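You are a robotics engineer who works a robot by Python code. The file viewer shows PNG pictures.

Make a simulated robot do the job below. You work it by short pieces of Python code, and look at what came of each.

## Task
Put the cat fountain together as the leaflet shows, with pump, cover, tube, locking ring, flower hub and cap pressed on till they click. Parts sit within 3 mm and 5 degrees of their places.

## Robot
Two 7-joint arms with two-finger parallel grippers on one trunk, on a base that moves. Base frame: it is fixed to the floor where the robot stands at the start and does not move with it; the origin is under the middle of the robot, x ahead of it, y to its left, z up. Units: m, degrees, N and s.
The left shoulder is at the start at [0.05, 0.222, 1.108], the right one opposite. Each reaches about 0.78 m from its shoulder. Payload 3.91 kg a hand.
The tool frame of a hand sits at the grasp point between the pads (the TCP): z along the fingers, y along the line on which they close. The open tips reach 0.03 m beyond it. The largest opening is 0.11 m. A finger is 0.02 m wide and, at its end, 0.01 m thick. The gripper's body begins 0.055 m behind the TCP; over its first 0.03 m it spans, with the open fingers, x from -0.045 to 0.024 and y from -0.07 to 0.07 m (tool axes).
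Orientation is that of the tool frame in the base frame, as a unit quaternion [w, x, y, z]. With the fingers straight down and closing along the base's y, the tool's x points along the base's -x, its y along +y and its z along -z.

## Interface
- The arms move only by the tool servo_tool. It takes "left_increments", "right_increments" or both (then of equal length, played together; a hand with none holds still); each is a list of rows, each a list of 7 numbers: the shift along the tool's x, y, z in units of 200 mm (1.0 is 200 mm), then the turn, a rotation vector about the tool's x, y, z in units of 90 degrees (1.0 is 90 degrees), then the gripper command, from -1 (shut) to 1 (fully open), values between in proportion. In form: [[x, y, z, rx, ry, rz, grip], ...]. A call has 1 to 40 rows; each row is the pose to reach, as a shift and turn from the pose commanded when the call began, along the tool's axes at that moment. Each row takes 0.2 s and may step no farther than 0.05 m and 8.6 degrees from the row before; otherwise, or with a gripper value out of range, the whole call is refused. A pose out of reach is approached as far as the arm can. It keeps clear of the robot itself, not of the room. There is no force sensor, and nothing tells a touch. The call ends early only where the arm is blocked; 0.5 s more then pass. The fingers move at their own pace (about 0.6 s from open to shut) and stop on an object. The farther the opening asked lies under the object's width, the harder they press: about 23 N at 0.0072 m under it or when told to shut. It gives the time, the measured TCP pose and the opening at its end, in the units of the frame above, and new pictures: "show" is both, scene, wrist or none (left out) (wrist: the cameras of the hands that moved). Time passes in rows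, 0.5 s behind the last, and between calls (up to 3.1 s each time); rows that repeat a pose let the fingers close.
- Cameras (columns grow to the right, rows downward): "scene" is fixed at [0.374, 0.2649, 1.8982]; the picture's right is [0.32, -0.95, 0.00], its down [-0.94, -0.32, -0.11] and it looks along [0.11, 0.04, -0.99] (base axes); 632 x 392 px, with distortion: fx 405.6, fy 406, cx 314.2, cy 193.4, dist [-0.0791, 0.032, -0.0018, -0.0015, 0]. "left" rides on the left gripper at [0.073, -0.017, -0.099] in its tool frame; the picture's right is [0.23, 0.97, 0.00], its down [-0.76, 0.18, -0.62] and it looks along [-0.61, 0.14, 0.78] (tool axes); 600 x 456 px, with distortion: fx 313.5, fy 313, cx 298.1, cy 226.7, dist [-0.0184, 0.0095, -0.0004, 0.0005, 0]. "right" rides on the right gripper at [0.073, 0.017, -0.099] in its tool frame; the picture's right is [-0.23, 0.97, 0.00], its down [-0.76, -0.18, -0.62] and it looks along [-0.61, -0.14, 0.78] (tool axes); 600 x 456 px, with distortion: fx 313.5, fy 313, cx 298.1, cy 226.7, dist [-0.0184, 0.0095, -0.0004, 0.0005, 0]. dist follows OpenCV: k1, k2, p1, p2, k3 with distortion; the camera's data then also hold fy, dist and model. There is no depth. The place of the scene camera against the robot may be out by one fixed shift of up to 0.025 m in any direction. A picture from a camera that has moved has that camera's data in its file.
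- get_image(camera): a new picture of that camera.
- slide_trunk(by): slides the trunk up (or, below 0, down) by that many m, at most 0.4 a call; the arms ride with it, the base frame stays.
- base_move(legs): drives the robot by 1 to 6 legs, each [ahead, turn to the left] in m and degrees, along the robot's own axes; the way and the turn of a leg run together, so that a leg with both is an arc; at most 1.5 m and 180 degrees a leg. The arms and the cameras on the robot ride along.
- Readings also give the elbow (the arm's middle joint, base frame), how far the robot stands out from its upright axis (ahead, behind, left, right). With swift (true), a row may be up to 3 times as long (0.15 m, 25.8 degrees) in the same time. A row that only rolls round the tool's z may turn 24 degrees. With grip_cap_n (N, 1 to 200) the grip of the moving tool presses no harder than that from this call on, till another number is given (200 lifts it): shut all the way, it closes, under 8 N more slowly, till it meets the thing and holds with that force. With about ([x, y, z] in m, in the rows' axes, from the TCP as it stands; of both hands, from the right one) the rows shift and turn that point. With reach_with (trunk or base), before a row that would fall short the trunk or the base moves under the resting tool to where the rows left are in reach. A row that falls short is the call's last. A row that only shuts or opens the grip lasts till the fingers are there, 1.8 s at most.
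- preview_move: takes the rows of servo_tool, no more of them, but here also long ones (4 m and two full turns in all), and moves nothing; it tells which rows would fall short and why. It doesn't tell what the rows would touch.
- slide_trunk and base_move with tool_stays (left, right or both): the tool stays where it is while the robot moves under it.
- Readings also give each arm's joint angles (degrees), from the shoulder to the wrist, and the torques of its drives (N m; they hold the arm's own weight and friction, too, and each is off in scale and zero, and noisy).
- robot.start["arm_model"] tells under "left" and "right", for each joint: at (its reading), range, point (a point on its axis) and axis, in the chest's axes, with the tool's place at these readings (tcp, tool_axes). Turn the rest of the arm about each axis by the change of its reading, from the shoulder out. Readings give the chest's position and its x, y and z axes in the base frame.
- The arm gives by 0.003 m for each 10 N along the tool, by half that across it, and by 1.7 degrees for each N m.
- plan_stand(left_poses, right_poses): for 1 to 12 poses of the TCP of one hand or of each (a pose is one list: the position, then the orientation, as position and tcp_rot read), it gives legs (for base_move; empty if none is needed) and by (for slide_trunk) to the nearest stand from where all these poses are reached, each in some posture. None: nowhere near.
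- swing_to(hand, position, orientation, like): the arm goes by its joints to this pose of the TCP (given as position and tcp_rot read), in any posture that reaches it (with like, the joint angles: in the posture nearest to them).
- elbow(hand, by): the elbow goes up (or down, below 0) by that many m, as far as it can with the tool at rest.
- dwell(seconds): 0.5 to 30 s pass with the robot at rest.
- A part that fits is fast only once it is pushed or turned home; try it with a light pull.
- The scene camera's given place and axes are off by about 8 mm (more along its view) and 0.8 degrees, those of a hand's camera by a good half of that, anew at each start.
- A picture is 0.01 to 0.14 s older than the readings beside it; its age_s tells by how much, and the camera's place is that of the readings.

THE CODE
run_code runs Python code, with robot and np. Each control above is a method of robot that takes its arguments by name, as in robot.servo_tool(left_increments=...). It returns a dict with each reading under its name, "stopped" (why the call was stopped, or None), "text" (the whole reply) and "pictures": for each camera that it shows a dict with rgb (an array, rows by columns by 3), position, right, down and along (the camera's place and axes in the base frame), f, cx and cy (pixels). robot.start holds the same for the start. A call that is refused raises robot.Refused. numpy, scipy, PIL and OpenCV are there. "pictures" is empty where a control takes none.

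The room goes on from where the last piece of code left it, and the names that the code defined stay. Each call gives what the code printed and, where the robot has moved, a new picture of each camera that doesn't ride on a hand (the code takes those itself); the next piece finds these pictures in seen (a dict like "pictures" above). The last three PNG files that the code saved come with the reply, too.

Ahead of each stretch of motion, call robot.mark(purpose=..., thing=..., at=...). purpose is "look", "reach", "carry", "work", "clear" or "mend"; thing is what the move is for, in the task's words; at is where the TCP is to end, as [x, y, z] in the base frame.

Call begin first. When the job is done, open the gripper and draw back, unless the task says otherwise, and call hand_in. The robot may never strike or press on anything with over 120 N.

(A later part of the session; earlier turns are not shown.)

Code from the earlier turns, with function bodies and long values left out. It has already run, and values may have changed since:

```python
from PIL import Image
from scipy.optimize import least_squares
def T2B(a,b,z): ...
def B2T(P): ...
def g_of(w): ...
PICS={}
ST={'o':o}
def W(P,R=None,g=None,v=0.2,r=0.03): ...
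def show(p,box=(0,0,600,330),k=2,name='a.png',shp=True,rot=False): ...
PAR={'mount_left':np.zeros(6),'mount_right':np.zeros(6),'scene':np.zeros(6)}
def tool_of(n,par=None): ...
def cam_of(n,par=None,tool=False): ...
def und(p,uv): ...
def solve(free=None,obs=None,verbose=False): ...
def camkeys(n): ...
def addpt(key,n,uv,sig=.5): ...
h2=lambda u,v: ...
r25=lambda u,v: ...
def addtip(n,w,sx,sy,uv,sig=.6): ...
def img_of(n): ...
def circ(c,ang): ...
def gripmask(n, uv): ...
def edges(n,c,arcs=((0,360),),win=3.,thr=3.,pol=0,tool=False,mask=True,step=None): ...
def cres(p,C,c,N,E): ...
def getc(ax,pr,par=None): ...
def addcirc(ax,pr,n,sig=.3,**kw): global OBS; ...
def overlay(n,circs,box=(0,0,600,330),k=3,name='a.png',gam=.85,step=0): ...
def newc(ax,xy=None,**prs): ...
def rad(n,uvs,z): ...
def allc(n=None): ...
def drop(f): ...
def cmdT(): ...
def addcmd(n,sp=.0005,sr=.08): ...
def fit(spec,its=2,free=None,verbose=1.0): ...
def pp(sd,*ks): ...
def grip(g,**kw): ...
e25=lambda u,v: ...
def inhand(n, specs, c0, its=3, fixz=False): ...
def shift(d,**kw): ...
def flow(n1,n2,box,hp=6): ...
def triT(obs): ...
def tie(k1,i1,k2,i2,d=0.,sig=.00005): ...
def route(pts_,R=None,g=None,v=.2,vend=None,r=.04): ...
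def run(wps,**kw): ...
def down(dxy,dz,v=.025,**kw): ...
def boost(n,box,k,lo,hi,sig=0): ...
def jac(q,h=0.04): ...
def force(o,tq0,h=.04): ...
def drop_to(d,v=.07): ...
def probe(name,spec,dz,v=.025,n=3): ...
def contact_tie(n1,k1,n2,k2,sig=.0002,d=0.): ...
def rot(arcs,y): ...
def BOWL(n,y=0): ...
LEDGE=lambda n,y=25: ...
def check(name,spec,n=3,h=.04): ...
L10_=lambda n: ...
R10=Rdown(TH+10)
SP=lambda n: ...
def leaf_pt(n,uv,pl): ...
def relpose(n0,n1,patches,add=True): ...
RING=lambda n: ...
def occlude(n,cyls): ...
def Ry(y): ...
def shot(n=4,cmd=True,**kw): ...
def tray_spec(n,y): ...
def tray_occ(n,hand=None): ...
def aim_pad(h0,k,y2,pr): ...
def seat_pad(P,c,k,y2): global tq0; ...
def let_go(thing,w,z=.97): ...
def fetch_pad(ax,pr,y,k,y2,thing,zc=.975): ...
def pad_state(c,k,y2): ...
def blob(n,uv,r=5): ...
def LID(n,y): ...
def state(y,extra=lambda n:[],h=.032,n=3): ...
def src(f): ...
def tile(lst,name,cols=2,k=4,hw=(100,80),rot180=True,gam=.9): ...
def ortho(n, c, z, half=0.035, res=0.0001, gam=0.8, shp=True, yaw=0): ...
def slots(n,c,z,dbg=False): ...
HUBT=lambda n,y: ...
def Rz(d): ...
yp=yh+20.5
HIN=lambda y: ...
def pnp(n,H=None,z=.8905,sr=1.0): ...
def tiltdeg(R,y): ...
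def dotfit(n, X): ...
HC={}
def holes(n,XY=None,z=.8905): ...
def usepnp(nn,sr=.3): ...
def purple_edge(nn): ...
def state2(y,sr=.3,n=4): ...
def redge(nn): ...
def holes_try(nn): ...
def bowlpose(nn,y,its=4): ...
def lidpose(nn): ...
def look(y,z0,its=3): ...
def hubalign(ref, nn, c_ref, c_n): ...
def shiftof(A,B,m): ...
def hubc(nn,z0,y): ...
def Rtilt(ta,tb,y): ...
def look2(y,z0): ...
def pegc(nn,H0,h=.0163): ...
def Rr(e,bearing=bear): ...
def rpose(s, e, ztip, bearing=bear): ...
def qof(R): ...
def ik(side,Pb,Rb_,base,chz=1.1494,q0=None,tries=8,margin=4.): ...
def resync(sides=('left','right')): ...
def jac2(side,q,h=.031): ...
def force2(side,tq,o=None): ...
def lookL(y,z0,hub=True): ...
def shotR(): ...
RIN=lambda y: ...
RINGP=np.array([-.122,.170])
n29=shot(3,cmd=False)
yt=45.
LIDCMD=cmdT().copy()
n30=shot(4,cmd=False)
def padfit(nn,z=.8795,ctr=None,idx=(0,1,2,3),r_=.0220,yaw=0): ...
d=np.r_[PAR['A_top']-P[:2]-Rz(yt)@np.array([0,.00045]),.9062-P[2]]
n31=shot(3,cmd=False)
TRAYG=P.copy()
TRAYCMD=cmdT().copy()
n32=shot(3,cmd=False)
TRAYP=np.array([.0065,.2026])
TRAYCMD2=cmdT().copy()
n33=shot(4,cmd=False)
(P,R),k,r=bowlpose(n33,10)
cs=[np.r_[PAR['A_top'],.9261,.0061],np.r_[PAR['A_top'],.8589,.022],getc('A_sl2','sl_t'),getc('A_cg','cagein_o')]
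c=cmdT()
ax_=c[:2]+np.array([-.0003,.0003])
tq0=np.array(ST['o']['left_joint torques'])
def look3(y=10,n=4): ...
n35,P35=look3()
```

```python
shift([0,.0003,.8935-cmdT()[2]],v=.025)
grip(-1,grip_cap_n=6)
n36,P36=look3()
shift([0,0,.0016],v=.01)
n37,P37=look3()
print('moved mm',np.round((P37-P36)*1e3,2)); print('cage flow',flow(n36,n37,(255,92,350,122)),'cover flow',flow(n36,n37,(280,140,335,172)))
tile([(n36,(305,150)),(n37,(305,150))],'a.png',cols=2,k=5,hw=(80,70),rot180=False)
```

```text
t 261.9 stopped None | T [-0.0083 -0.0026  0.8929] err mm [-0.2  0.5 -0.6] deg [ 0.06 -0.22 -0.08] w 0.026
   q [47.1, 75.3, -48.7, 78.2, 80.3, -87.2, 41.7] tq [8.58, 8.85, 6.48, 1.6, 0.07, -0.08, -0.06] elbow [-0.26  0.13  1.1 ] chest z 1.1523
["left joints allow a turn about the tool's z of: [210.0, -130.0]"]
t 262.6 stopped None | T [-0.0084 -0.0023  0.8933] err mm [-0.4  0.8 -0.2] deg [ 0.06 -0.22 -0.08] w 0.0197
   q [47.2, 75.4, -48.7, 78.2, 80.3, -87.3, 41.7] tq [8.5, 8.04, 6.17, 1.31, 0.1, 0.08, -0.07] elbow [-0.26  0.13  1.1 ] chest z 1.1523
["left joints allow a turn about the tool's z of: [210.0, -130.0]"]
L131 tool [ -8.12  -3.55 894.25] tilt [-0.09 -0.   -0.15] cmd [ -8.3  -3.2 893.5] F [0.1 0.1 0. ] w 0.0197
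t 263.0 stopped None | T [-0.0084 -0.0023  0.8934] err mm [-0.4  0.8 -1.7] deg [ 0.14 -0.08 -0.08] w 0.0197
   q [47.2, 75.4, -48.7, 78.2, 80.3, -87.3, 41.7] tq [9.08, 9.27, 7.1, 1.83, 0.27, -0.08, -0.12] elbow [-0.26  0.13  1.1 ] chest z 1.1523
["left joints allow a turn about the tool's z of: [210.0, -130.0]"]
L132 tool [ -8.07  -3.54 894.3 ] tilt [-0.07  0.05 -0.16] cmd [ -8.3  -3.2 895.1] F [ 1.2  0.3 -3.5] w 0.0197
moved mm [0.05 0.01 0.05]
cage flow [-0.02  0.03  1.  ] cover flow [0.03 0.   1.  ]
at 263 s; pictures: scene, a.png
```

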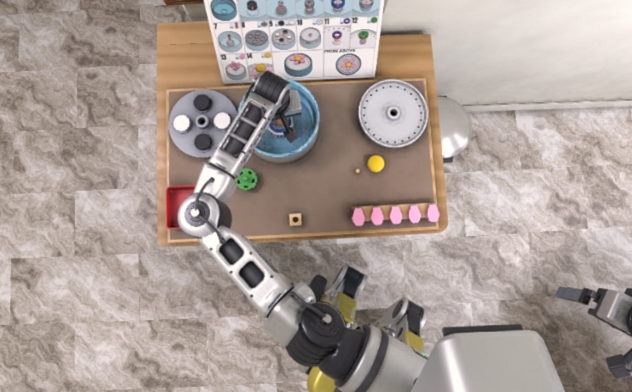

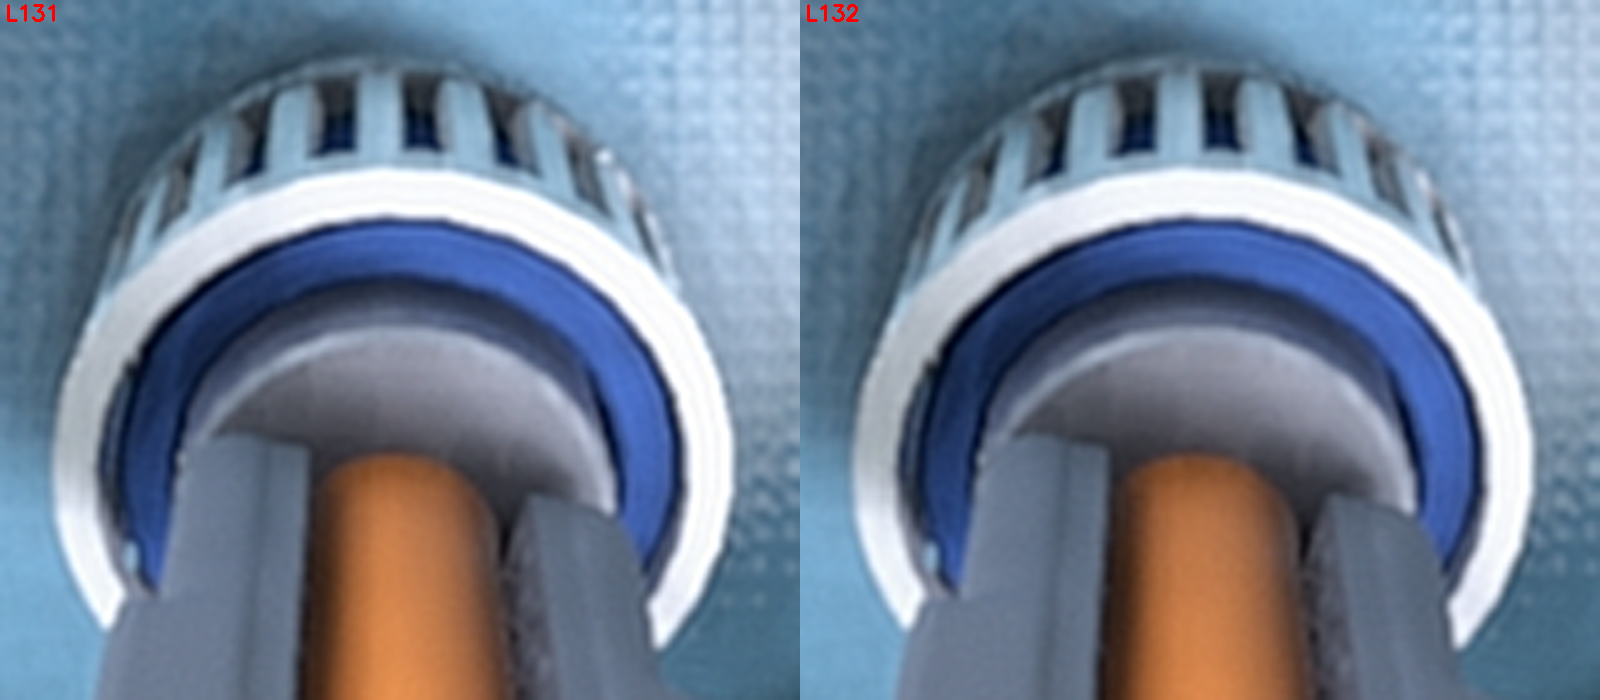

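```python
c=cmdT(); robot.mark(purpose='mend',thing='filter tray',at=list(map(float,T2B(*TRAYCMD2))))
grip(g_of(.032),grip_cap_n=200)
run([W(T2B(c[0],c[1],.975),R10,g_of(.034),v=.15,r=.012),W(T2B(0.,.13,.972),Ry(35),g_of(.046),v=.2,r=.04),W(T2B(*TRAYCMD2[:2],.925),Ry(yt),v=.18,r=.03),W(T2B(*TRAYCMD2[:2],.8620),Ry(yt),v=.1)])
n38=shot(3,cmd=False)
grip(-1)
n39=shot(3,cmd=False); print('same grip as before?',flow(n32,n39,(160,20,480,170)))
robot.mark(purpose='mend',thing='filter tray',at=list(map(float,T2B(-.008,-.004,.906))))
run([W(T2B(*TRAYCMD2[:2],.979),Ry(yt),v=.12,r=.02),W(T2B(*TRAYCMD[:2],.979),Ry(yt),v=.14,r=.004),W(T2B(*TRAYCMD[:2],.9735),Ry(yt),v=.05)])
tq0=np.array(ST['o']['left_joint torques'])
n40=shot(4,cmd=False); print('flow vs lift-off',flow(n32,n40,(160,20,480,170)),'background',flow(n32,n40,(0,100,100,270)))
show(PICS[n40],(0,0,600,330),2.5,'a.png')
```

```text
t 263.8 stopped None | T [-0.0084 -0.0036  0.8954] err mm [ 0.1 -0.4  0.3] deg [ 0.03 -0.11 -0.08] w 0.0315
   q [47.3, 75.4, -48.6, 78.2, 80.3, -87.5, 41.6] tq [7.98, 8.26, 6.21, 1.35, 0.02, -0.01, -0.06] elbow [-0.26  0.13  1.1 ] chest z 1.1524
["left joints allow a turn about the tool's z of: [210.0, -130.0]"]
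t 266.8 stopped None | T [0.007  0.2022 0.8611] err mm [ 0.6 -0.2 -0.9] deg [ 0.25 -0.38 -0.23] w 0.0458
   q [40.9, 77.2, -45.1, 39.8, 86.4, -80.0, 36.1] tq [6.04, 12.34, 4.1, 1.26, 0.07, 0.04, -0.02] elbow [-0.27  0.14  1.1 ] chest z 1.1523
["left joints allow a turn about the tool's z of: [200.0, -130.0]"]
t 267.8 stopped None | T [0.0064 0.2027 0.8612] err mm [-0.1  0.1 -0.8] deg [-0.16  0.03 -0.23] w 0.0333
   q [41.8, 76.7, -45.1, 38.9, 85.7, -80.7, 35.7] tq [5.78, 12.14, 4.35, 0.43, -0.04, 0.03, -0.1] elbow [-0.27  0.14  1.1 ] chest z 1.1523
["left joints allow a turn about the tool's z of: [200.0, -130.0]"]
same grip as before? [-0.01  0.15  0.92]
t 271.0 stopped None | T [-0.008  -0.0036  0.9735] err mm [ 0.3 -0.6  0. ] deg [-0.06  0.1  -0.23] w 0.0333
   q [52.4, 74.9, -39.5, 79.5, 78.2, -101.8, 76.5] tq [8.12, 8.31, 6.68, 2.06, 0.08, 0.09, -0.06] elbow [-0.26  0.13  1.11] chest z 1.1523
["left joints allow a turn about the tool's z of: [250.0, -90.0]"]
flow vs lift-off [-0.13 -0.15  0.98] background [ 7.94 -5.88  0.16]
at 271 s; pictures: scene, a.png
```

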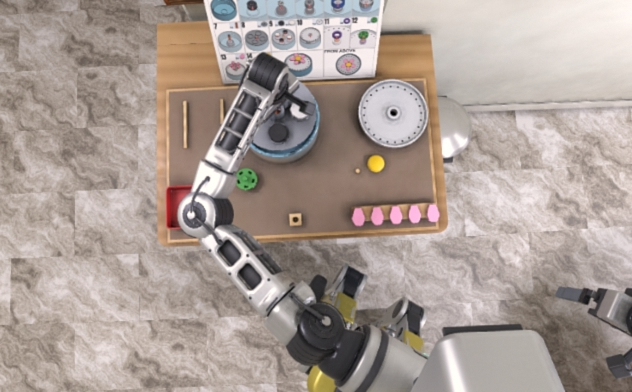

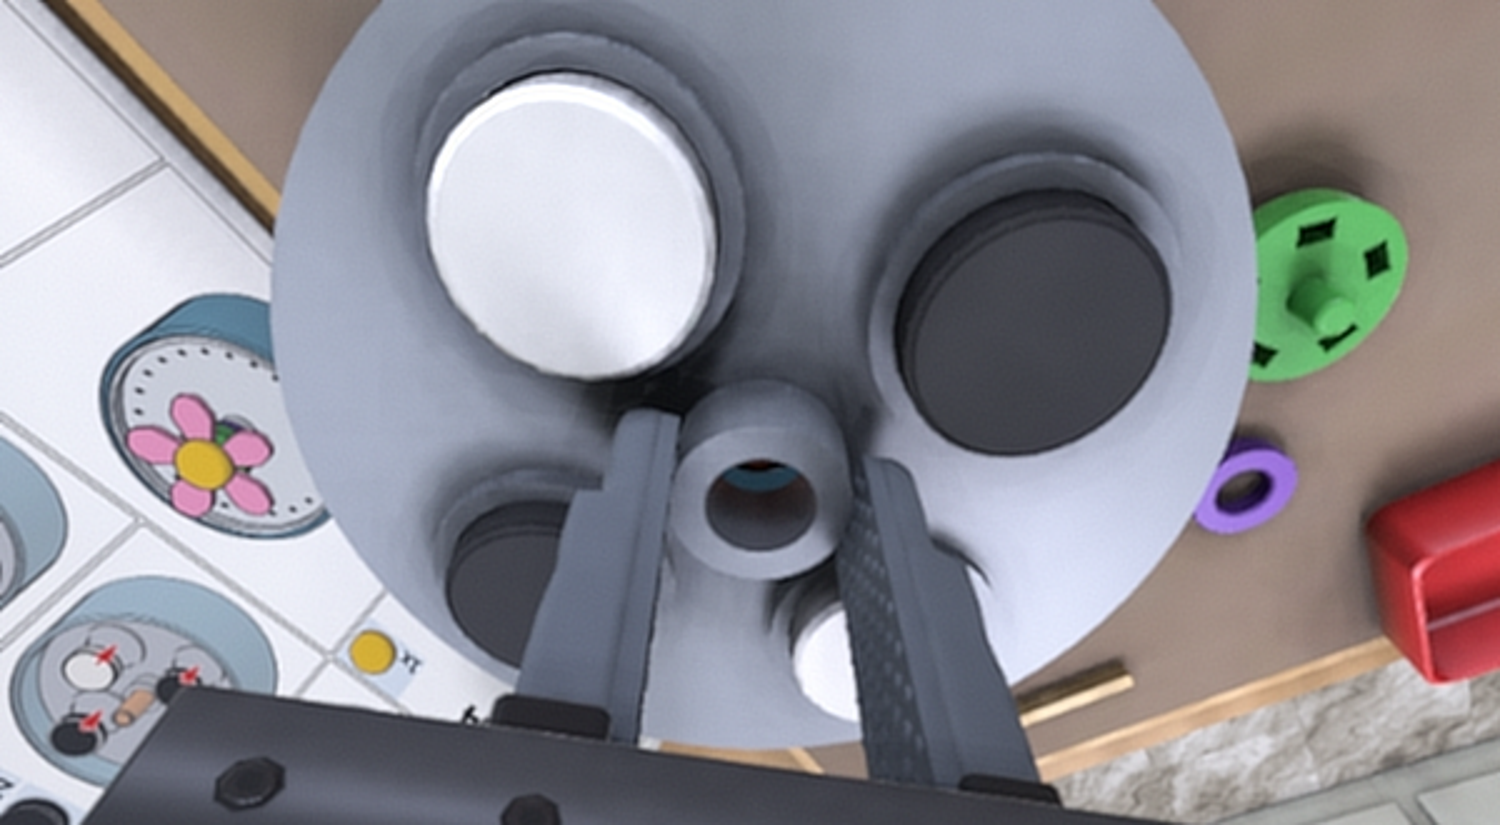

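```python
shift([0,0,-.0105],v=.03)
F=force2('left',tq0); e=(B2T(np.array(ST['o']['left_position']))-cmdT())*1e3; print(F,e)
if F[2]<3 and e[2]<2.2:
    shift([0,0,.9055-cmdT()[2]],v=.05)
    n41=shot(3,cmd=False); (P,R),k,r=bowlpose(n41,yt); print('tool',np.round(P*1e3,2),'earlier',np.round(TRAYG*1e3,2),np.round(tiltdeg(R,yt),2),k,round(r,2),force2('left',tq0))
    show(PICS[n41],(0,0,600,330),2,'a.png')
```

```text
t 271.9 stopped None | T [-0.0079 -0.0021  0.963 ] err mm [-0.2  0.9 -0. ] deg [-0.06  0.1  -0.23] w 0.0333
   q [50.8, 75.0, -39.8, 79.4, 78.4, -100.0, 76.4] tq [8.16, 8.08, 6.72, 1.94, 0.02, 0.03, -0.06] elbow [-0.26  0.13  1.11] chest z 1.1523
["left joints allow a turn about the tool's z of: [250.0, -90.0]"]
[ 0.1 -0.3  0. ] [ 0.1706  0.8626 -0.    ]
t 273.6 stopped None | T [-0.0077 -0.0037  0.9068] err mm [ 0.6 -0.5  1.3] deg [-0.1  -0.06 -0.07] w 0.0333
   q [45.7, 75.0, -44.6, 78.4, 79.4, -89.9, 76.3] tq [7.47, 8.42, 6.1, 1.24, -0.07, -0.07, -0.07] elbow [-0.26  0.13  1.1 ] chest z 1.1523
["left joints allow a turn about the tool's z of: [250.0, -90.0]"]
tool [ -7.86  -3.13 906.09] earlier [ -7.99  -3.45 906.35] [-0.11 -0.09 -0.08] 45 0.68 [ 0.2 -1.1  1.7]
at 274 s; pictures: scene, a.png
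```

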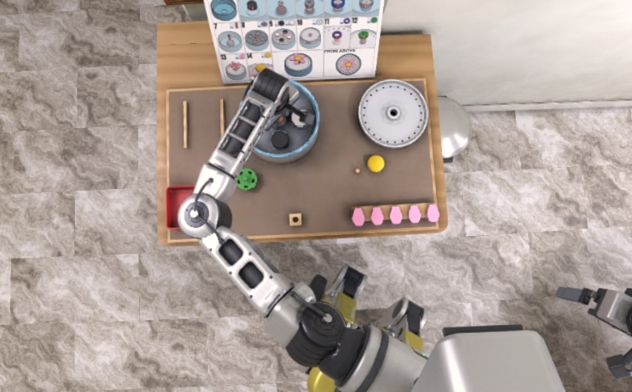

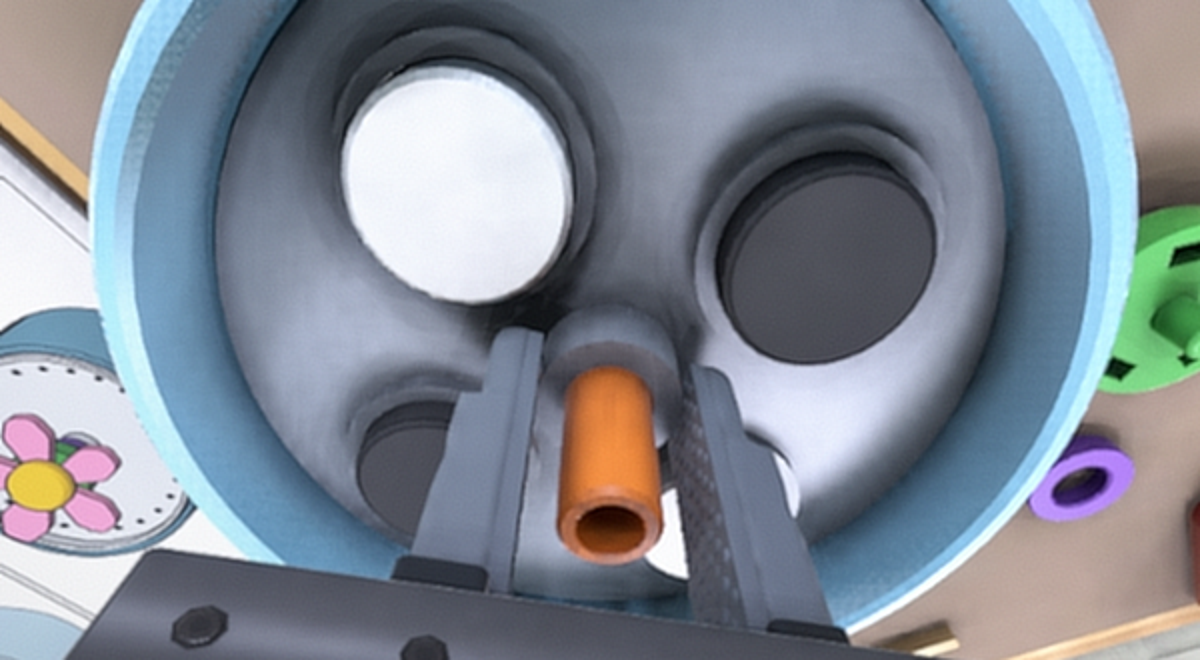

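```python
c=cmdT(); robot.mark(purpose='mend',thing='lid',at=list(map(float,T2B(*LIDCMD))))
grip(g_of(.044))
run([W(T2B(c[0],c[1],.975),Ry(yt),g_of(.044),v=.15,r=.012),W(T2B(0.,-.17,.972),Ry(22),g_of(.048),v=.2,r=.05),W(T2B(*LIDCMD[:2],.92),R10,v=.18,r=.03),W(T2B(*LIDCMD[:2],.8570),R10,v=.1)])
acc=0
for i in range(6): acc=acc+robot.get_image(camera='scene')['pictures']['scene']['rgb'].astype(float)
Image.fromarray((acc/6).astype(np.uint8)).crop((220,65,340,175)).resize((840,770),Image.BICUBIC).save('b.png')
grip(-1)
n42=shot(3,cmd=False); print('same grip as before?',flow(n29,n42,(120,5,480,150)))
robot.mark(purpose='mend',thing='lid',at=list(map(float,T2B(-.008,-.004,.923))))
lx=np.array([-.0083,-.0040])
run([W(T2B(*LIDCMD[:2],.93),R10,v=.15,r=.03),W(T2B(0.,-.24,.978),R10,v=.2,r=.04),W(T2B(*lx,.978),R10,v=.18,r=.006),W(T2B(*lx,.9685),R10,v=.06)])
tq0=np.array(ST['o']['left_joint torques'])
n43=shot(4,cmd=False); print('flow vs lift-off',flow(n29,n43,(120,5,480,150)))
show(PICS[n43],(0,0,600,330),2.5,'a.png')
```

```text
t 274.2 stopped None | T [-0.0087 -0.0026  0.9052] err mm [-0.7  0.1 -0.3] deg [-0.1  -0.06 -0.07] w 0.0445
   q [45.5, 75.0, -44.6, 78.3, 79.4, -89.7, 76.3] tq [7.89, 8.09, 6.12, 1.42, -0.03, -0.03, -0.05] elbow [-0.26  0.13  1.1 ] chest z 1.1522
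["left joints allow a turn about the tool's z of: [250.0, -90.0]"]
t 277.9 stopped None | T [ 0.0078 -0.3065  0.8558] err mm [-0.7 -0.1 -1.2] deg [ 0.25 -0.05 -0.19] w 0.0483
   q [66.5, 26.2, -56.6, 47.2, 59.4, -91.3, 56.9] tq [14.74, 2.27, 4.29, 3.22, 0.0, 0.02, -0.02] elbow [-0.2  -0.11  1.05] chest z 1.1495
["left joints allow a turn about the tool's z of: [230.0, -120.0]"]
t 278.4 stopped None | T [ 0.0077 -0.3065  0.8563] err mm [-0.8 -0.2 -0.7] deg [ 0.36 -0.02 -0.19] w 0.033
   q [66.5, 26.2, -56.6, 47.2, 59.4, -91.4, 56.9] tq [15.55, 1.49, 3.91, 2.86, 0.0, 0.04, -0.1] elbow [-0.2  -0.11  1.05] chest z 1.1495
["left joints allow a turn about the tool's z of: [230.0, -120.0]"]
same grip as before? [-0.85  2.95  0.97]
t 281.8 stopped None | T [-0.0078 -0.0033  0.9682] err mm [ 0.2  0.9 -0.3] deg [ 0.22  0.06 -0.19] w 0.033
   q [54.7, 75.9, -44.3, 79.7, 79.7, -99.6, 41.9] tq [8.44, 7.9, 6.61, 1.84, 0.09, 0.06, -0.02] elbow [-0.26  0.13  1.11] chest z 1.1531
["left joints allow a turn about the tool's z of: [210.0, -130.0]"]
flow vs lift-off [-0.77  2.93  0.98]
at 282 s; pictures: scene, b.png, a.png
```

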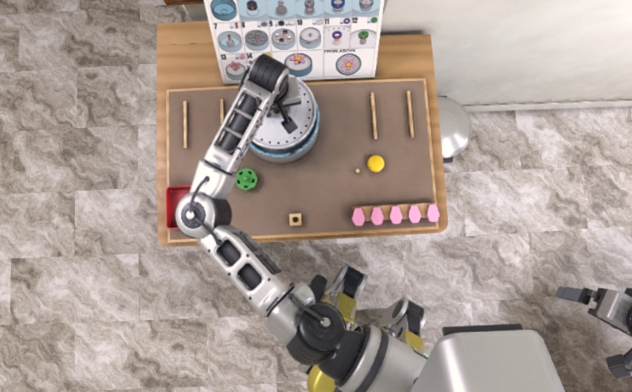

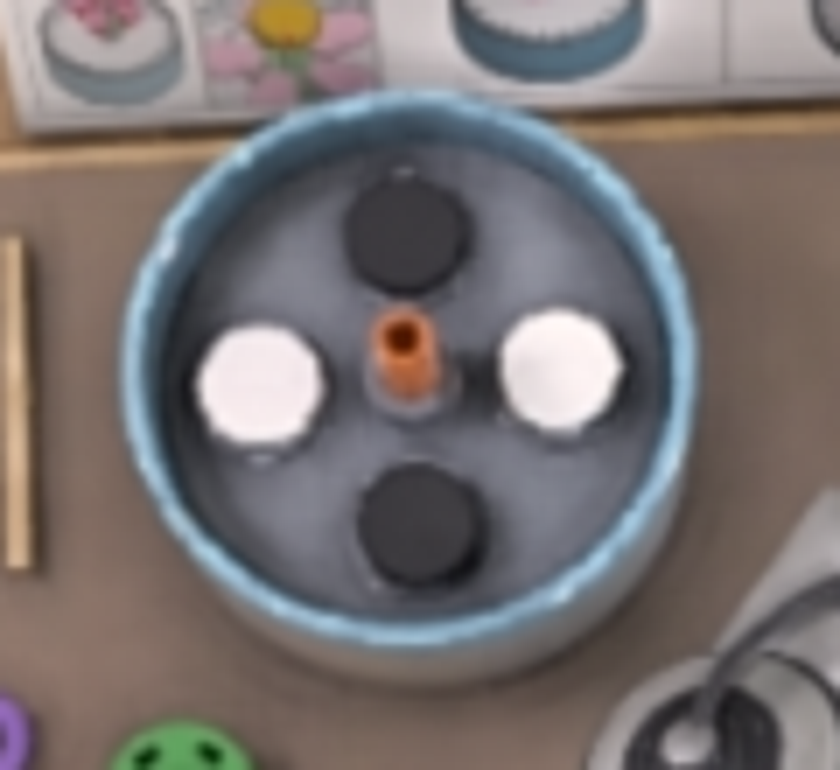

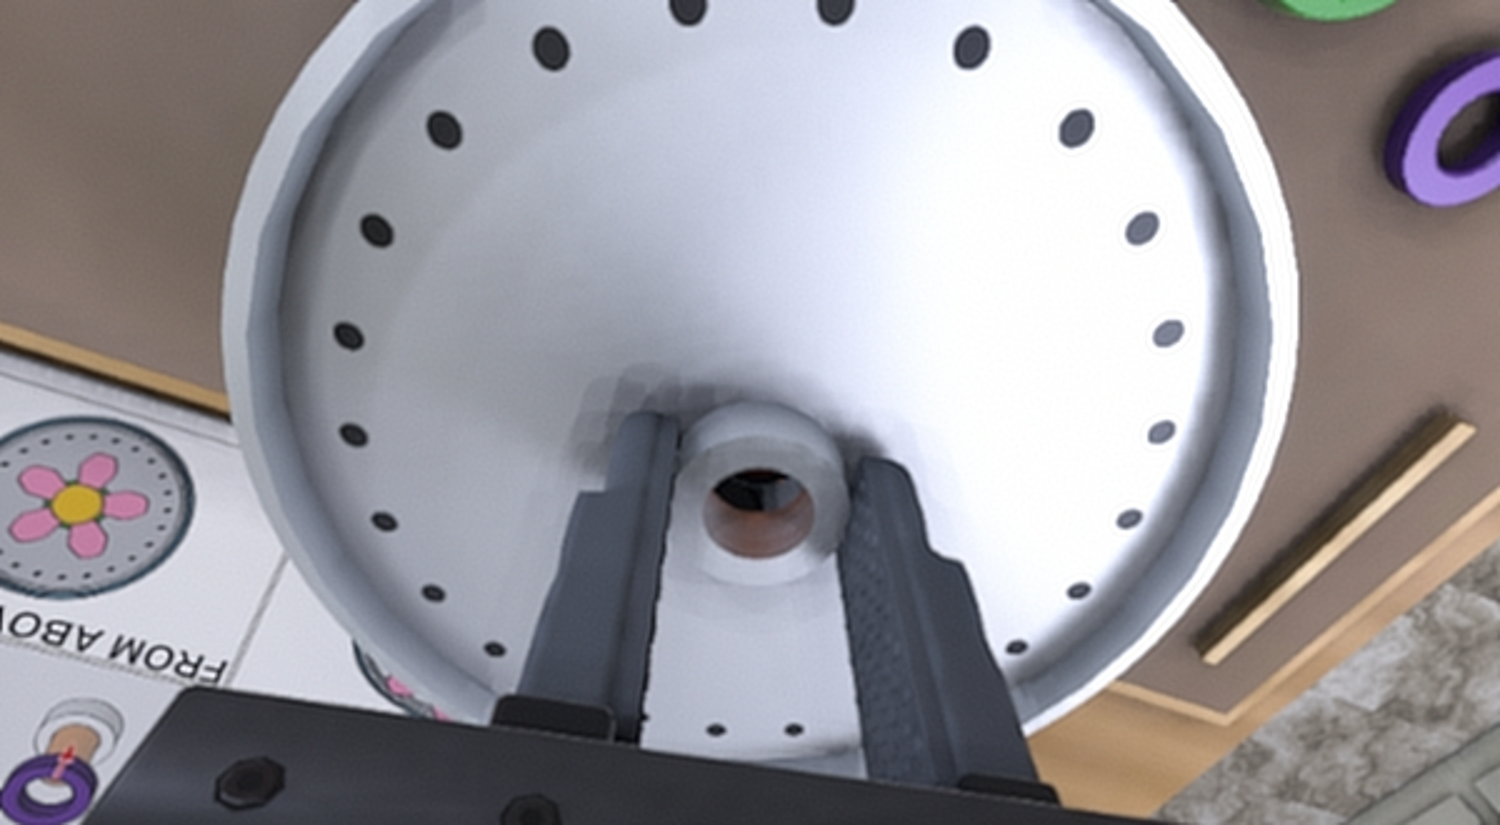

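```python
def lid_in_hand(nn,dz0):
    keep=PAR['pose_'+nn].copy(); P,R=tool_of(nn)
    PAR['pose_'+nn]=keep+np.r_[PAR['A_lidin']-P[:2],.8905+dz0-P[2],0,0,0]-np.r_[.0008,.0004,0,0,0,0]; HC.pop(nn,None); holes(nn); usepnp(nn); HC.pop(nn); holes(nn)
    PAR['pose_'+nn]=keep; s,t=lidpose(nn); c=np.r_[PAR['A_lidin'],.8905]+s*1e-3-P
    print(nn,'lid centre from TCP',np.round(c*1e3,2),'tilt',t,len(HC[nn])); return c
lid_in_hand(n29,.0335); cl=lid_in_hand(n43,.033)
Pest=(tool_of(n43)[0]+cmdT()+np.array([.0003,0.,0]))/2; print('tool',Pest)
d=PAR['A_top']-(Pest+cl)[:2]; print(d)
assert np.abs(d).max()<.0025
drop_to(np.r_[d,-.0105],v=.03)
F=force2('left',tq0); e=(B2T(np.array(ST['o']['left_position']))-cmdT())*1e3; print(F,e)
if F[2]<3 and e[2]<2.2:
    shift([0,0,.8905-cl[2]-.0012-cmdT()[2]],v=.05)
    n44=shot(3,cmd=False); (P,R),k,r=bowlpose(n44,10); HC.pop(n44,None); holes(n44); print('tool',np.round(P*1e3,2),np.round(tiltdeg(R,10),2),k,round(r,2),force2('left',tq0),'lid',*lidpose(n44))
    show(PICS[n44],(0,0,600,330),2,'a.png')
```

```text
L124 lid centre from TCP [  0.86   0.11 -33.37] tilt [-0.01  0.15  0.06] 18
L138 lid centre from TCP [  1.7    0.31 -32.36] tilt [-0.23  0.08 -0.09] 16
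tool [-0.008  -0.0039  0.9684]
[-0.0016  0.0001]
t 282.6 stopped None | T [-0.0101 -0.0045  0.9584] err mm [ 0.1 -0.7  0.4] deg [ 0.19  0.17 -0.19] w 0.033
   q [53.1, 76.3, -44.6, 80.3, 80.1, -97.7, 42.3] tq [8.15, 8.25, 6.45, 1.99, 0.05, 0.07, -0.04] elbow [-0.26  0.13  1.11] chest z 1.1531
["left joints allow a turn about the tool's z of: [210.0, -130.0]"]
[-0.1 -0.1  0.4] [-0.1161 -0.6559  0.4   ]
t 283.9 stopped None | T [-0.0099 -0.0031  0.9216] err mm [-0.3  0.7 -0.1] deg [ 0.11  0.03 -0.19] w 0.033
   q [48.7, 76.1, -45.9, 79.7, 80.1, -92.0, 42.2] tq [7.23, 7.83, 5.93, 1.26, -0.09, 0.17, -0.09] elbow [-0.27  0.14  1.11] chest z 1.1531
["left joints allow a turn about the tool's z of: [210.0, -130.0]"]
tool [-10.66  -3.17 922.25] [-0.05 -0.07 -0.16] 48 0.93 [-0.9 -0.6  3.1] lid [-0.58 -0.08 -0.62] [-0.42  0.01 -0.16]
at 284 s; pictures: scene, a.png
```

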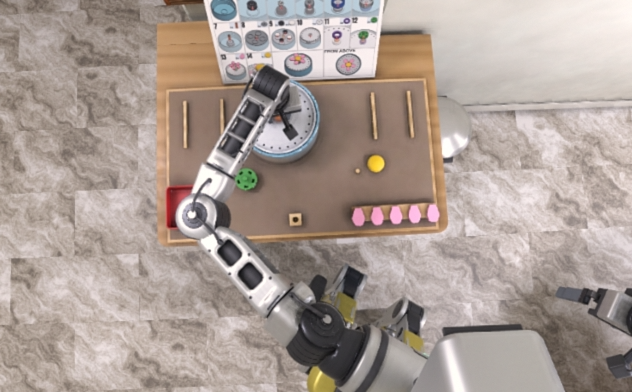

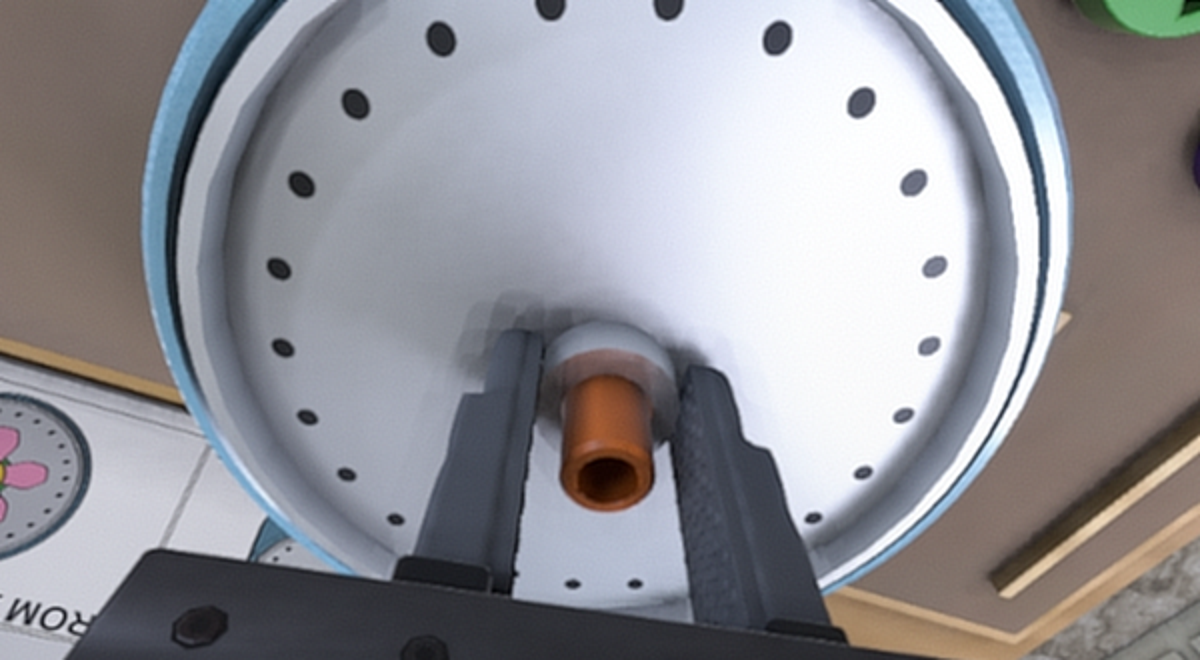

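```python
c=cmdT(); robot.mark(purpose='mend',thing='locking ring',at=list(map(float,T2B(*RINGP,.843))))
grip(g_of(.046))
run([W(T2B(c[0],c[1],.972),R10,g_of(.046),v=.15,r=.012),W(T2B(-.09,.125,.965),R10,g_of(.05),v=.2,r=.05),W(T2B(-.122,.1695,.91),R10,v=.18,r=.03),W(T2B(-.122,.1695,.8432),R10,v=.1)])
n45=shot(4,cmd=False); P=tool_of(n45)[0]
RIN2=lambda y:[(0,.0183,dict(arcs=rot(((-75,75),),y),win=3,pol=0)),(-.0005,.0106,dict(arcs=rot(((120,240),),y),win=3,pol=0))]
cr=np.r_[0,0,.820-P[2]]
for i in range(3): cr=inhand(n45,RIN2(10),cr,fixz=True)
overlay(n45,[np.r_[P+cr,.0183]],(230,110,390,270),5)
print(P,cmdT())
```

```text
t 284.5 stopped None | T [-0.0107 -0.004   0.921 ] err mm [-0.7 -0.4 -0.7] deg [ 0.22  0.06 -0.19] w 0.046
   q [48.6, 76.0, -45.9, 79.6, 80.1, -91.9, 42.2] tq [7.6, 7.82, 6.37, 1.44, 0.06, 0.05, -0.08] elbow [-0.27  0.13  1.11] chest z 1.1531
["left joints allow a turn about the tool's z of: [210.0, -130.0]"]
t 287.7 stopped None | T [-0.1216  0.1687  0.8431] err mm [ 0.6 -0.6 -0.1] deg [ 0.14 -0.08 -0.19] w 0.0499
   q [41.3, 106.0, -80.1, 89.3, 105.1, -53.4, 22.0] tq [2.09, 10.56, 5.07, -1.02, -0.09, 0.0, -0.01] elbow [-0.35  0.2   1.2 ] chest z 1.1503
["left joints allow a turn about the tool's z of: [190.0, -150.0]"]
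in hand mm [ -1.25   0.43 -22.88] rms 0.89 [39, 18]
in hand mm [ -1.25   0.43 -22.88] rms 0.89 [39, 18]
in hand mm [ -1.25   0.43 -22.88] rms 0.89 [39, 18]
[-0.1213  0.1691  0.8429] [-0.122   0.1695  0.8432]
at 288 s; pictures: scene, a.png
```

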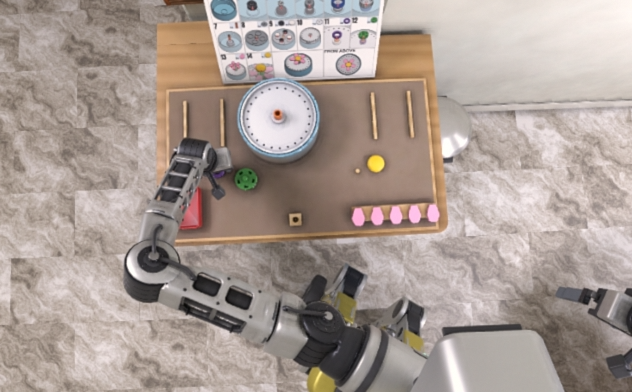

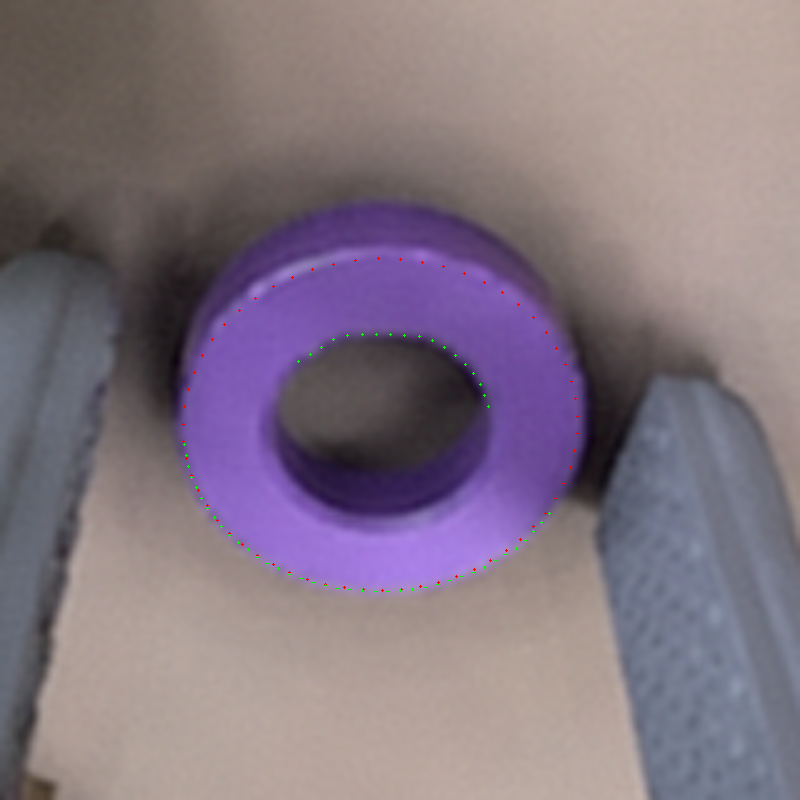

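```python
grip(-1)
n46=shot(3,cmd=False); P=tool_of(n46)[0]
for i in range(3): cr=inhand(n46,RIN2(10),cr,fixz=True)
tg=PAR['A_top']-cr[:2]
robot.mark(purpose='carry',thing='locking ring',at=list(map(float,T2B(*tg,.934))))
run([W(T2B(-.122,.1695,.92),R10,v=.18,r=.04),W(T2B(-.075,.095,.975),R10,v=.2,r=.04),W(T2B(*tg,.975),R10,v=.18,r=.008),W(T2B(*tg,.9630),R10,v=.06)])
tq0=np.array(ST['o']['left_joint torques'])
def look4(y,n=4):
    nn=shot(n,cmd=False); (P,R),k,r=bowlpose(nn,y); HC.pop(nn,None); holes(nn); ls=lidpose(nn)
    print(nn,'tool',np.round(P*1e3,2),'tilt',np.round(tiltdeg(R,y),2),k,round(r,2),'cmd',np.round(cmdT()*1e3,2),'F',force2('left',tq0),'w',ST['o']['left_width'],'lid',*ls,len(HC[nn]))
    return nn,P
n47,P=look4(10)
for i in range(2): cr=inhand(n47,RIN2(10),cr,fixz=True)
print('ring centre',np.round((P+cr)*1e3,2))
# the tube's top as it stood when the lid went on
(P44,_),_,_=bowlpose(n44,10); ct=np.r_[PAR['A_top']-P44[:2],.9261-P44[2]]
for i in range(3): ct=inhand(n44,[(0,.0062,dict(arcs=((100,280),),win=3,pol=1)),(-.0003,.0094,dict(arcs=((-70,90),),win=3,pol=1))],ct,fixz=True)
print('tube top',np.round((P44+ct)*1e3,2))
overlay(n47,[np.r_[P+cr,.0183],np.r_[P44+ct,.0062],np.r_[P44+ct,.0094]],(240,130,370,250),7)
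```

```text
t 288.7 stopped None | T [-0.1217  0.1688  0.8435] err mm [ 0.5 -0.5  0.3] deg [ 0.14 -0.08 -0.19] w 0.0362
   q [41.3, 106.0, -80.1, 89.4, 105.1, -53.4, 22.0] tq [2.3, 10.0, 5.42, -1.08, -0.01, -0.03, -0.08] elbow [-0.36  0.2   1.2 ] chest z 1.1503
["left joints allow a turn about the tool's z of: [190.0, -150.0]"]
in hand mm [ -1.21  -0.32 -22.88] rms 1.36 [38, 18]
in hand mm [ -1.21  -0.32 -22.87] rms 1.36 [38, 18]
in hand mm [ -1.21  -0.32 -22.87] rms 1.36 [38, 18]
t 291.5 stopped None | T [-0.0086 -0.0033  0.9639] err mm [-1.7 -0.9  0.9] deg [ 0.25 -0.05 -0.19] w 0.0362
   q [52.6, 75.5, -42.4, 79.4, 78.9, -99.1, 41.6] tq [7.54, 8.08, 6.04, 1.66, 0.09, 0.08, -0.01] elbow [-0.26  0.13  1.11] chest z 1.1528
["left joints allow a turn about the tool's z of: [210.0, -130.0]"]
L142 tool [ -6.81  -2.58 962.91] tilt [ 0.2  -0.01 -0.02] 49 0.97 cmd [ -6.69  -3.12 963.  ] F [0. 0. 0.] w 0.0362 lid [ 0.27 -0.24 -0.4 ] [-0.22  0.11 -0.05] 16
in hand mm [ -1.39  -0.19 -22.87] rms 0.91 [39, 18]
in hand mm [ -1.39  -0.19 -22.87] rms 0.91 [39, 18]
ring centre [ -8.2   -2.77 940.03]
in hand mm [2.05 0.29 3.85] rms 0.85 [17, 23]
in hand mm [2.05 0.29 3.85] rms 0.85 [17, 23]
in hand mm [2.05 0.29 3.84] rms 0.85 [17, 23]
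tube top [ -8.6   -2.88 926.1 ]
at 292 s; pictures: scene, a.png
```

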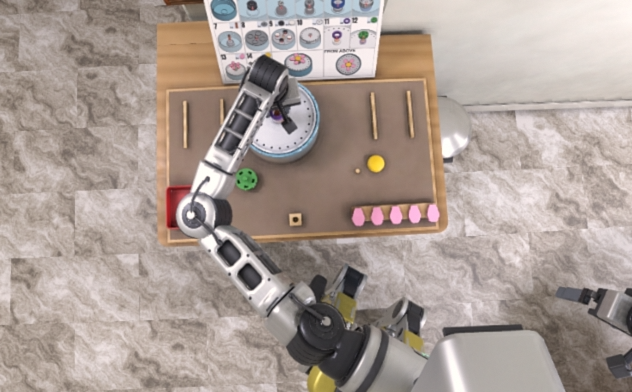

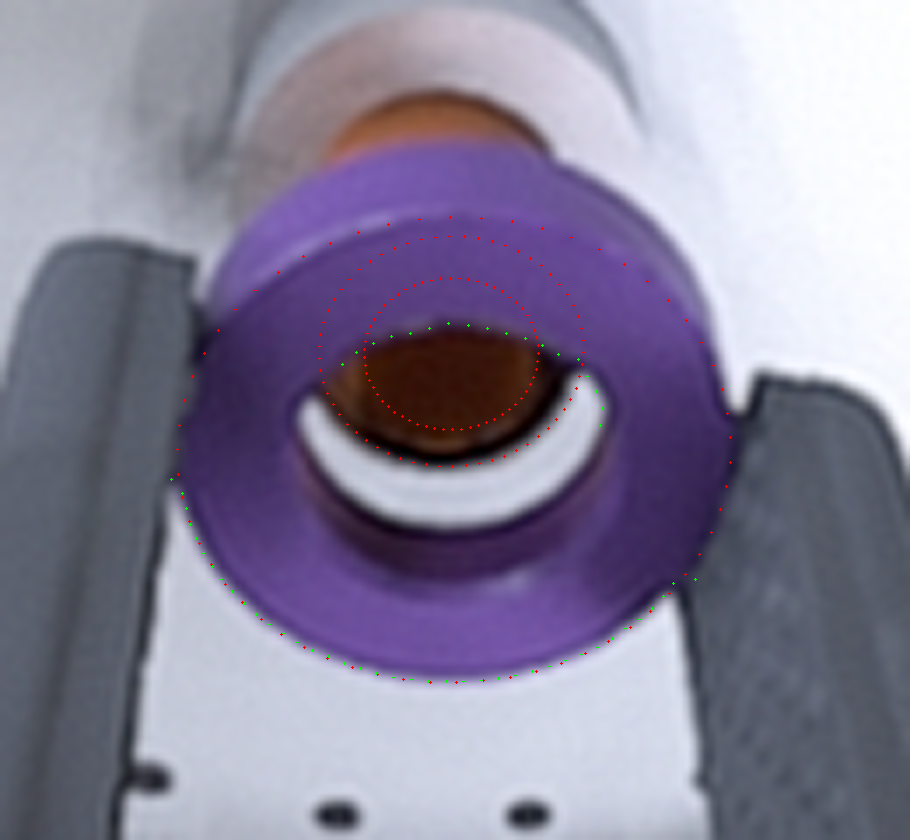

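```python
def look5(y,n=4,ref=None):
    nn=shot(n,cmd=False)
    (P,R),k,r=bowlpose(nn,y); HC.pop(nn,None); holes(nn); usepnp(nn,sr=1.); HC.pop(nn); holes(nn); P,R,k,r=usepnp(nn,sr=1.)
    print(nn,'tool (lid frame)',np.round(P*1e3,2),'tilt',np.round(tiltdeg(R,y),2),k,round(r,2),'cmd',np.round(cmdT()*1e3,2),'true-cmd',np.round((P-cmdT())*1e3,2),'F',force2('left',tq0),'w',ST['o']['left_width'])
    return nn,P
P,R,k,r=usepnp(n47,sr=1.); print('hover',np.round(P*1e3,2),np.round(tiltdeg(R,10),2),np.round((P-cmdT())*1e3,2))
drop_to(np.array([.0002,-.00035,-.0095]),v=.03)
F=force2('left',tq0); e=(B2T(np.array(ST['o']['left_position']))-cmdT())*1e3; print(F,e)
if F[2]<3 and e[2]<2.2:
    shift([0,0,.9355-cmdT()[2]],v=.04)
n48,P48=look5(10)
```

```text
hover [ -7.23  -2.6  963.31] [ 0.41 -0.12  0.04] [-0.54  0.52  0.31]
t 292.4 stopped None | T [-0.0076 -0.0043  0.9534] err mm [-0.7 -1.2 -0.1] deg [ 0.14 -0.08 -0.19] w 0.0362
   q [51.3, 75.5, -42.7, 79.4, 79.0, -97.6, 41.7] tq [7.69, 7.5, 6.3, 1.49, 0.02, 0.02, -0.11] elbow [-0.26  0.13  1.11] chest z 1.1528
["left joints allow a turn about the tool's z of: [210.0, -130.0]"]
[ 0.  -0.3 -0.2] [-1.1154 -0.8511 -0.1   ]
t 293.5 stopped None | T [-0.007  -0.0027  0.9362] err mm [-0.7  0.5  0.7] deg [ 0.22  0.06 -0.19] w 0.0362
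   q [49.3, 75.1, -43.3, 78.8, 78.9, -94.9, 41.5] tq [8.01, 7.38, 6.27, 1.63, -0.01, 0.25, -0.06] elbow [-0.26  0.13  1.11] chest z 1.1528
["left joints allow a turn about the tool's z of: [210.0, -130.0]"]
L143 tool (lid frame) [ -6.56  -3.1  936.38] tilt [ 0.3  -0.12 -0.02] 16 0.06 cmd [ -6.49  -3.47 935.5 ] true-cmd [-0.07  0.38  0.88] F [-0.9  0.2 -0.1] w 0.0362
at 293 s; pictures: scene
```

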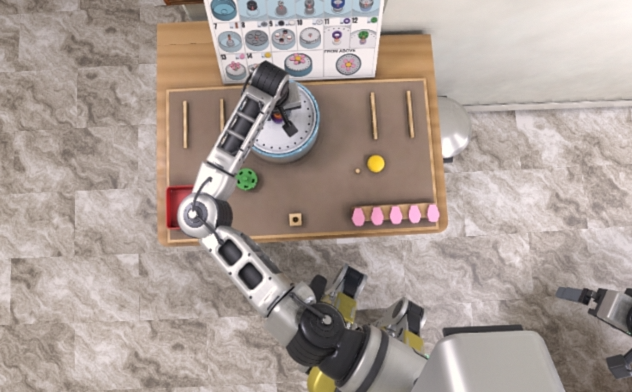

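```python
robot.mark(purpose='work',thing='locking ring',at=list(map(float,T2B(*cmdT()[:2],.934))))
shift([0,0,.9255-cmdT()[2]],v=.015)
n49,P49=look5(10)
off=P48[2]-.9355
shift([0,0,P49[2]-off-.0012-cmdT()[2]],v=.012)
n50,P50=look5(10)
```

```text
t 294.5 stopped None | T [-0.0058 -0.0029  0.933 ] err mm [0.4 0.8 7.5] deg [ 0.38 -0.49  0.03] w 0.0362
   q [48.6, 75.3, -43.2, 78.8, 78.9, -94.0, 41.7] tq [2.54, 4.44, 1.8, 0.59, 0.15, 0.35, -0.11] elbow [-0.27  0.13  1.1 ] chest z 1.1522
["left joints allow a turn about the tool's z of: [210.0, -130.0]"]
L144 tool (lid frame) [ -6.71  -2.92 934.97] tilt [ 0.19 -0.61  0.24] 16 0.06 cmd [ -6.49  -3.47 925.5 ] true-cmd [-0.23  0.56  9.47] F [-1.1  0.8 15.3] w 0.0362
t 295.5 stopped None | T [-0.0056 -0.0028  0.933 ] err mm [0.6 0.9 0.1] deg [ 0.31 -0.27 -0.08] w 0.0362
   q [48.8, 75.3, -43.2, 78.9, 78.9, -94.4, 41.6] tq [7.41, 7.52, 5.38, 1.49, -0.01, 0.05, -0.07] elbow [-0.27  0.13  1.1 ] chest z 1.1521
["left joints allow a turn about the tool's z of: [210.0, -130.0]"]
L145 tool (lid frame) [ -6.52  -2.88 934.97] tilt [ 0.24 -0.39  0.1 ] 16 0.05 cmd [ -6.49  -3.47 932.89] true-cmd [-0.04  0.6   2.08] F [-0.1 -0.4  1.5] w 0.0362
at 296 s; pictures: scene
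```

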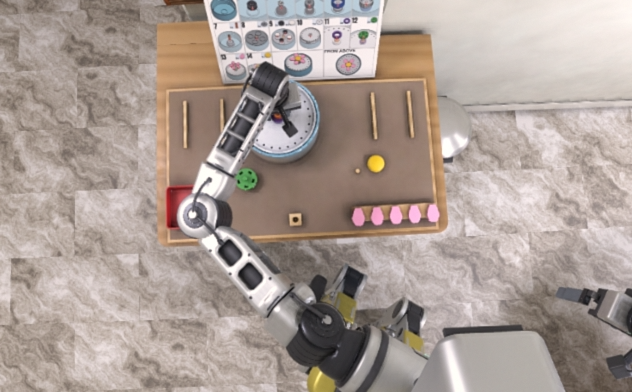

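```python
shift([0,0,.0025],v=.004,grip_cap_n=4)
n51,P51=look5(10); print('moved',np.round((P51-P50)*1e3,2)); print('ring flow',flow(n50,n51,(272,155,338,232)),'lid flow',flow(n50,n51,(135,20,205,175)))
```

```text
t 296.9 stopped None | T [-0.0058 -0.0028  0.933 ] err mm [ 0.4  0.9 -2.4] deg [ 0.42 -0.24  0.03] w 0.0365
   q [48.8, 75.4, -43.1, 79.2, 79.0, -94.4, 41.8] tq [9.13, 8.59, 7.1, 1.36, -0.02, 0.02, -0.12] elbow [-0.27  0.13  1.1 ] chest z 1.1522
["left joints allow a turn about the tool's z of: [210.0, -130.0]"]
L146 tool (lid frame) [ -6.64  -2.82 934.98] tilt [ 0.27 -0.33  0.15] 16 0.06 cmd [ -6.49  -3.47 935.39] true-cmd [-0.15  0.65 -0.4 ] F [-0.1 -0.6 -3.6] w 0.0365
moved [-0.12  0.05  0.01]
ring flow [ 0.05 -0.04  0.99] lid flow [-0.22  0.24  0.99]
at 297 s; pictures: scene
```

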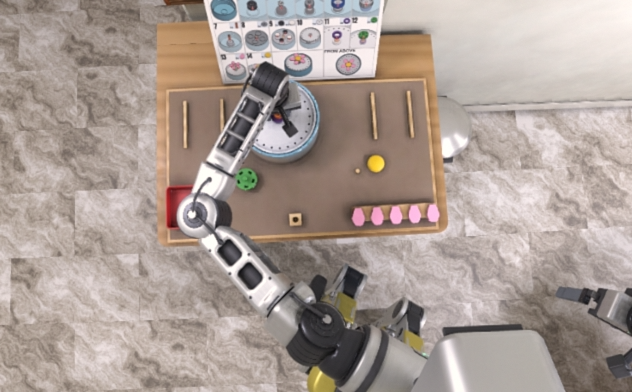

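```python
let_go('locking ring',.05); 
n52,P=look5(10,n=6)
ct=np.r_[-.008-P[0],-.0029-P[1],.9266-P[2]]
TUB=[(0,.0062,dict(arcs=((110,270),),win=3,pol=1)),(-.0004,.0095,dict(arcs=((-50,70),),win=3,pol=1))]
for i in range(3): ct=inhand(n52,TUB,ct,fixz=True)
print('tube top (lid frame)',np.round((P+ct)*1e3,2)); TUBE=(P+ct).copy()
cr2=np.r_[ct[:2],cr[2]]
for i in range(3): cr2=inhand(n52,RIN2(10)[:1],cr2,fixz=True)
print('ring',np.round((P+cr2)*1e3,2))
overlay(n52,[np.r_[P+cr2,.0183],np.r_[P+ct,.0062],np.r_[P+ct,.0095]],(250,135,360,250),8)
c=cmdT(); hx=np.array([-.1497,.0917])
robot.mark(purpose='reach',thing='flower hub',at=list(map(float,T2B(*hx,.864))))
run([W(T2B(c[0],c[1],.972),R10,g_of(.048),v=.15,r=.012),W(T2B(-.115,.068,.965),Ry(0),g_of(.03),v=.2,r=.04),W(T2B(*hx,.915),Ry(yp),g_of(.024),v=.18,r=.025),W(T2B(*hx,.8655),Ry(yp),v=.08)],grip_cap_n=200)
n53=shot(4,cmd=False); P=tool_of(n53)[0]
c_=np.r_[0,0,.8318-P[2]]
for i in range(3): c_=inhand(n53,HIN(yp),c_)
print(P,cmdT(),np.round(slots(n53,P+c_,P[2]+c_[2]),1))
overlay(n53,[np.r_[P+c_,PAR['hub_t'][1]]],(220,100,400,260),5,name='b.png')
```

```text
t 297.5 stopped None | T [-0.0054 -0.003   0.9366] err mm [0.9 0.8 1.2] deg [ 0.45 -0.35  0.03] w 0.0507
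   q [48.9, 75.4, -43.1, 79.1, 78.9, -94.6, 41.8] tq [8.15, 7.49, 6.19, 1.16, -0.02, -0.01, -0.08] elbow [-0.26  0.13  1.11] chest z 1.1522
["left joints allow a turn about the tool's z of: [210.0, -130.0]"]
L147 tool (lid frame) [ -6.5   -2.74 936.3 ] tilt [ 0.25 -0.38  0.16] 16 0.06 cmd [ -6.49  -3.47 935.39] true-cmd [-0.01  0.73  0.91] F [-0.  -0.6 -0.4] w 0.0507
in hand mm [-1.49 -0.23 -9.7 ] rms 1.81 [15, 16]
in hand mm [-1.49 -0.23 -9.7 ] rms 1.81 [15, 16]
in hand mm [-1.49 -0.23 -9.7 ] rms 1.81 [15, 16]
tube top (lid frame) [ -7.98  -2.97 926.6 ]
in hand mm [ -1.33  -0.19 -22.87] rms 1.77 [39]
in hand mm [ -1.33  -0.19 -22.87] rms 1.77 [39]
in hand mm [ -1.33  -0.19 -22.87] rms 1.77 [39]
ring [ -7.82  -2.93 913.43]
t 300.5 stopped None | T [-0.1494  0.0925  0.8659] err mm [0.  0.8 0.4] deg [ 0.02 -0.11  0.04] w 0.0248
   q [38.2, 109.6, -72.3, 107.4, 96.7, -55.0, 26.0] tq [2.28, 10.29, 5.18, -0.53, 0.09, 0.06, -0.1] elbow [-0.36  0.2   1.22] chest z 1.1505
["left joints allow a turn about the tool's z of: [200.0, -140.0]"]
in hand mm [  0.02  -1.15 -35.47] rms 1.28 [58]
in hand mm [  0.07  -1.15 -35.56] rms 1.25 [57]
in hand mm [  0.08  -1.15 -35.57] rms 1.25 [57]
[-0.1495  0.0928  0.8658] [-0.1497  0.0917  0.8655] [[-178.5   20.1    9.4    5.6]
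 [-111.8   22.4    9.6    4.6]
 [  54.5   14.4   24.    10.1]
 [ 111.9   19.8    7.5    6.5]]
at 301 s; pictures: scene, a.png, b.png
```

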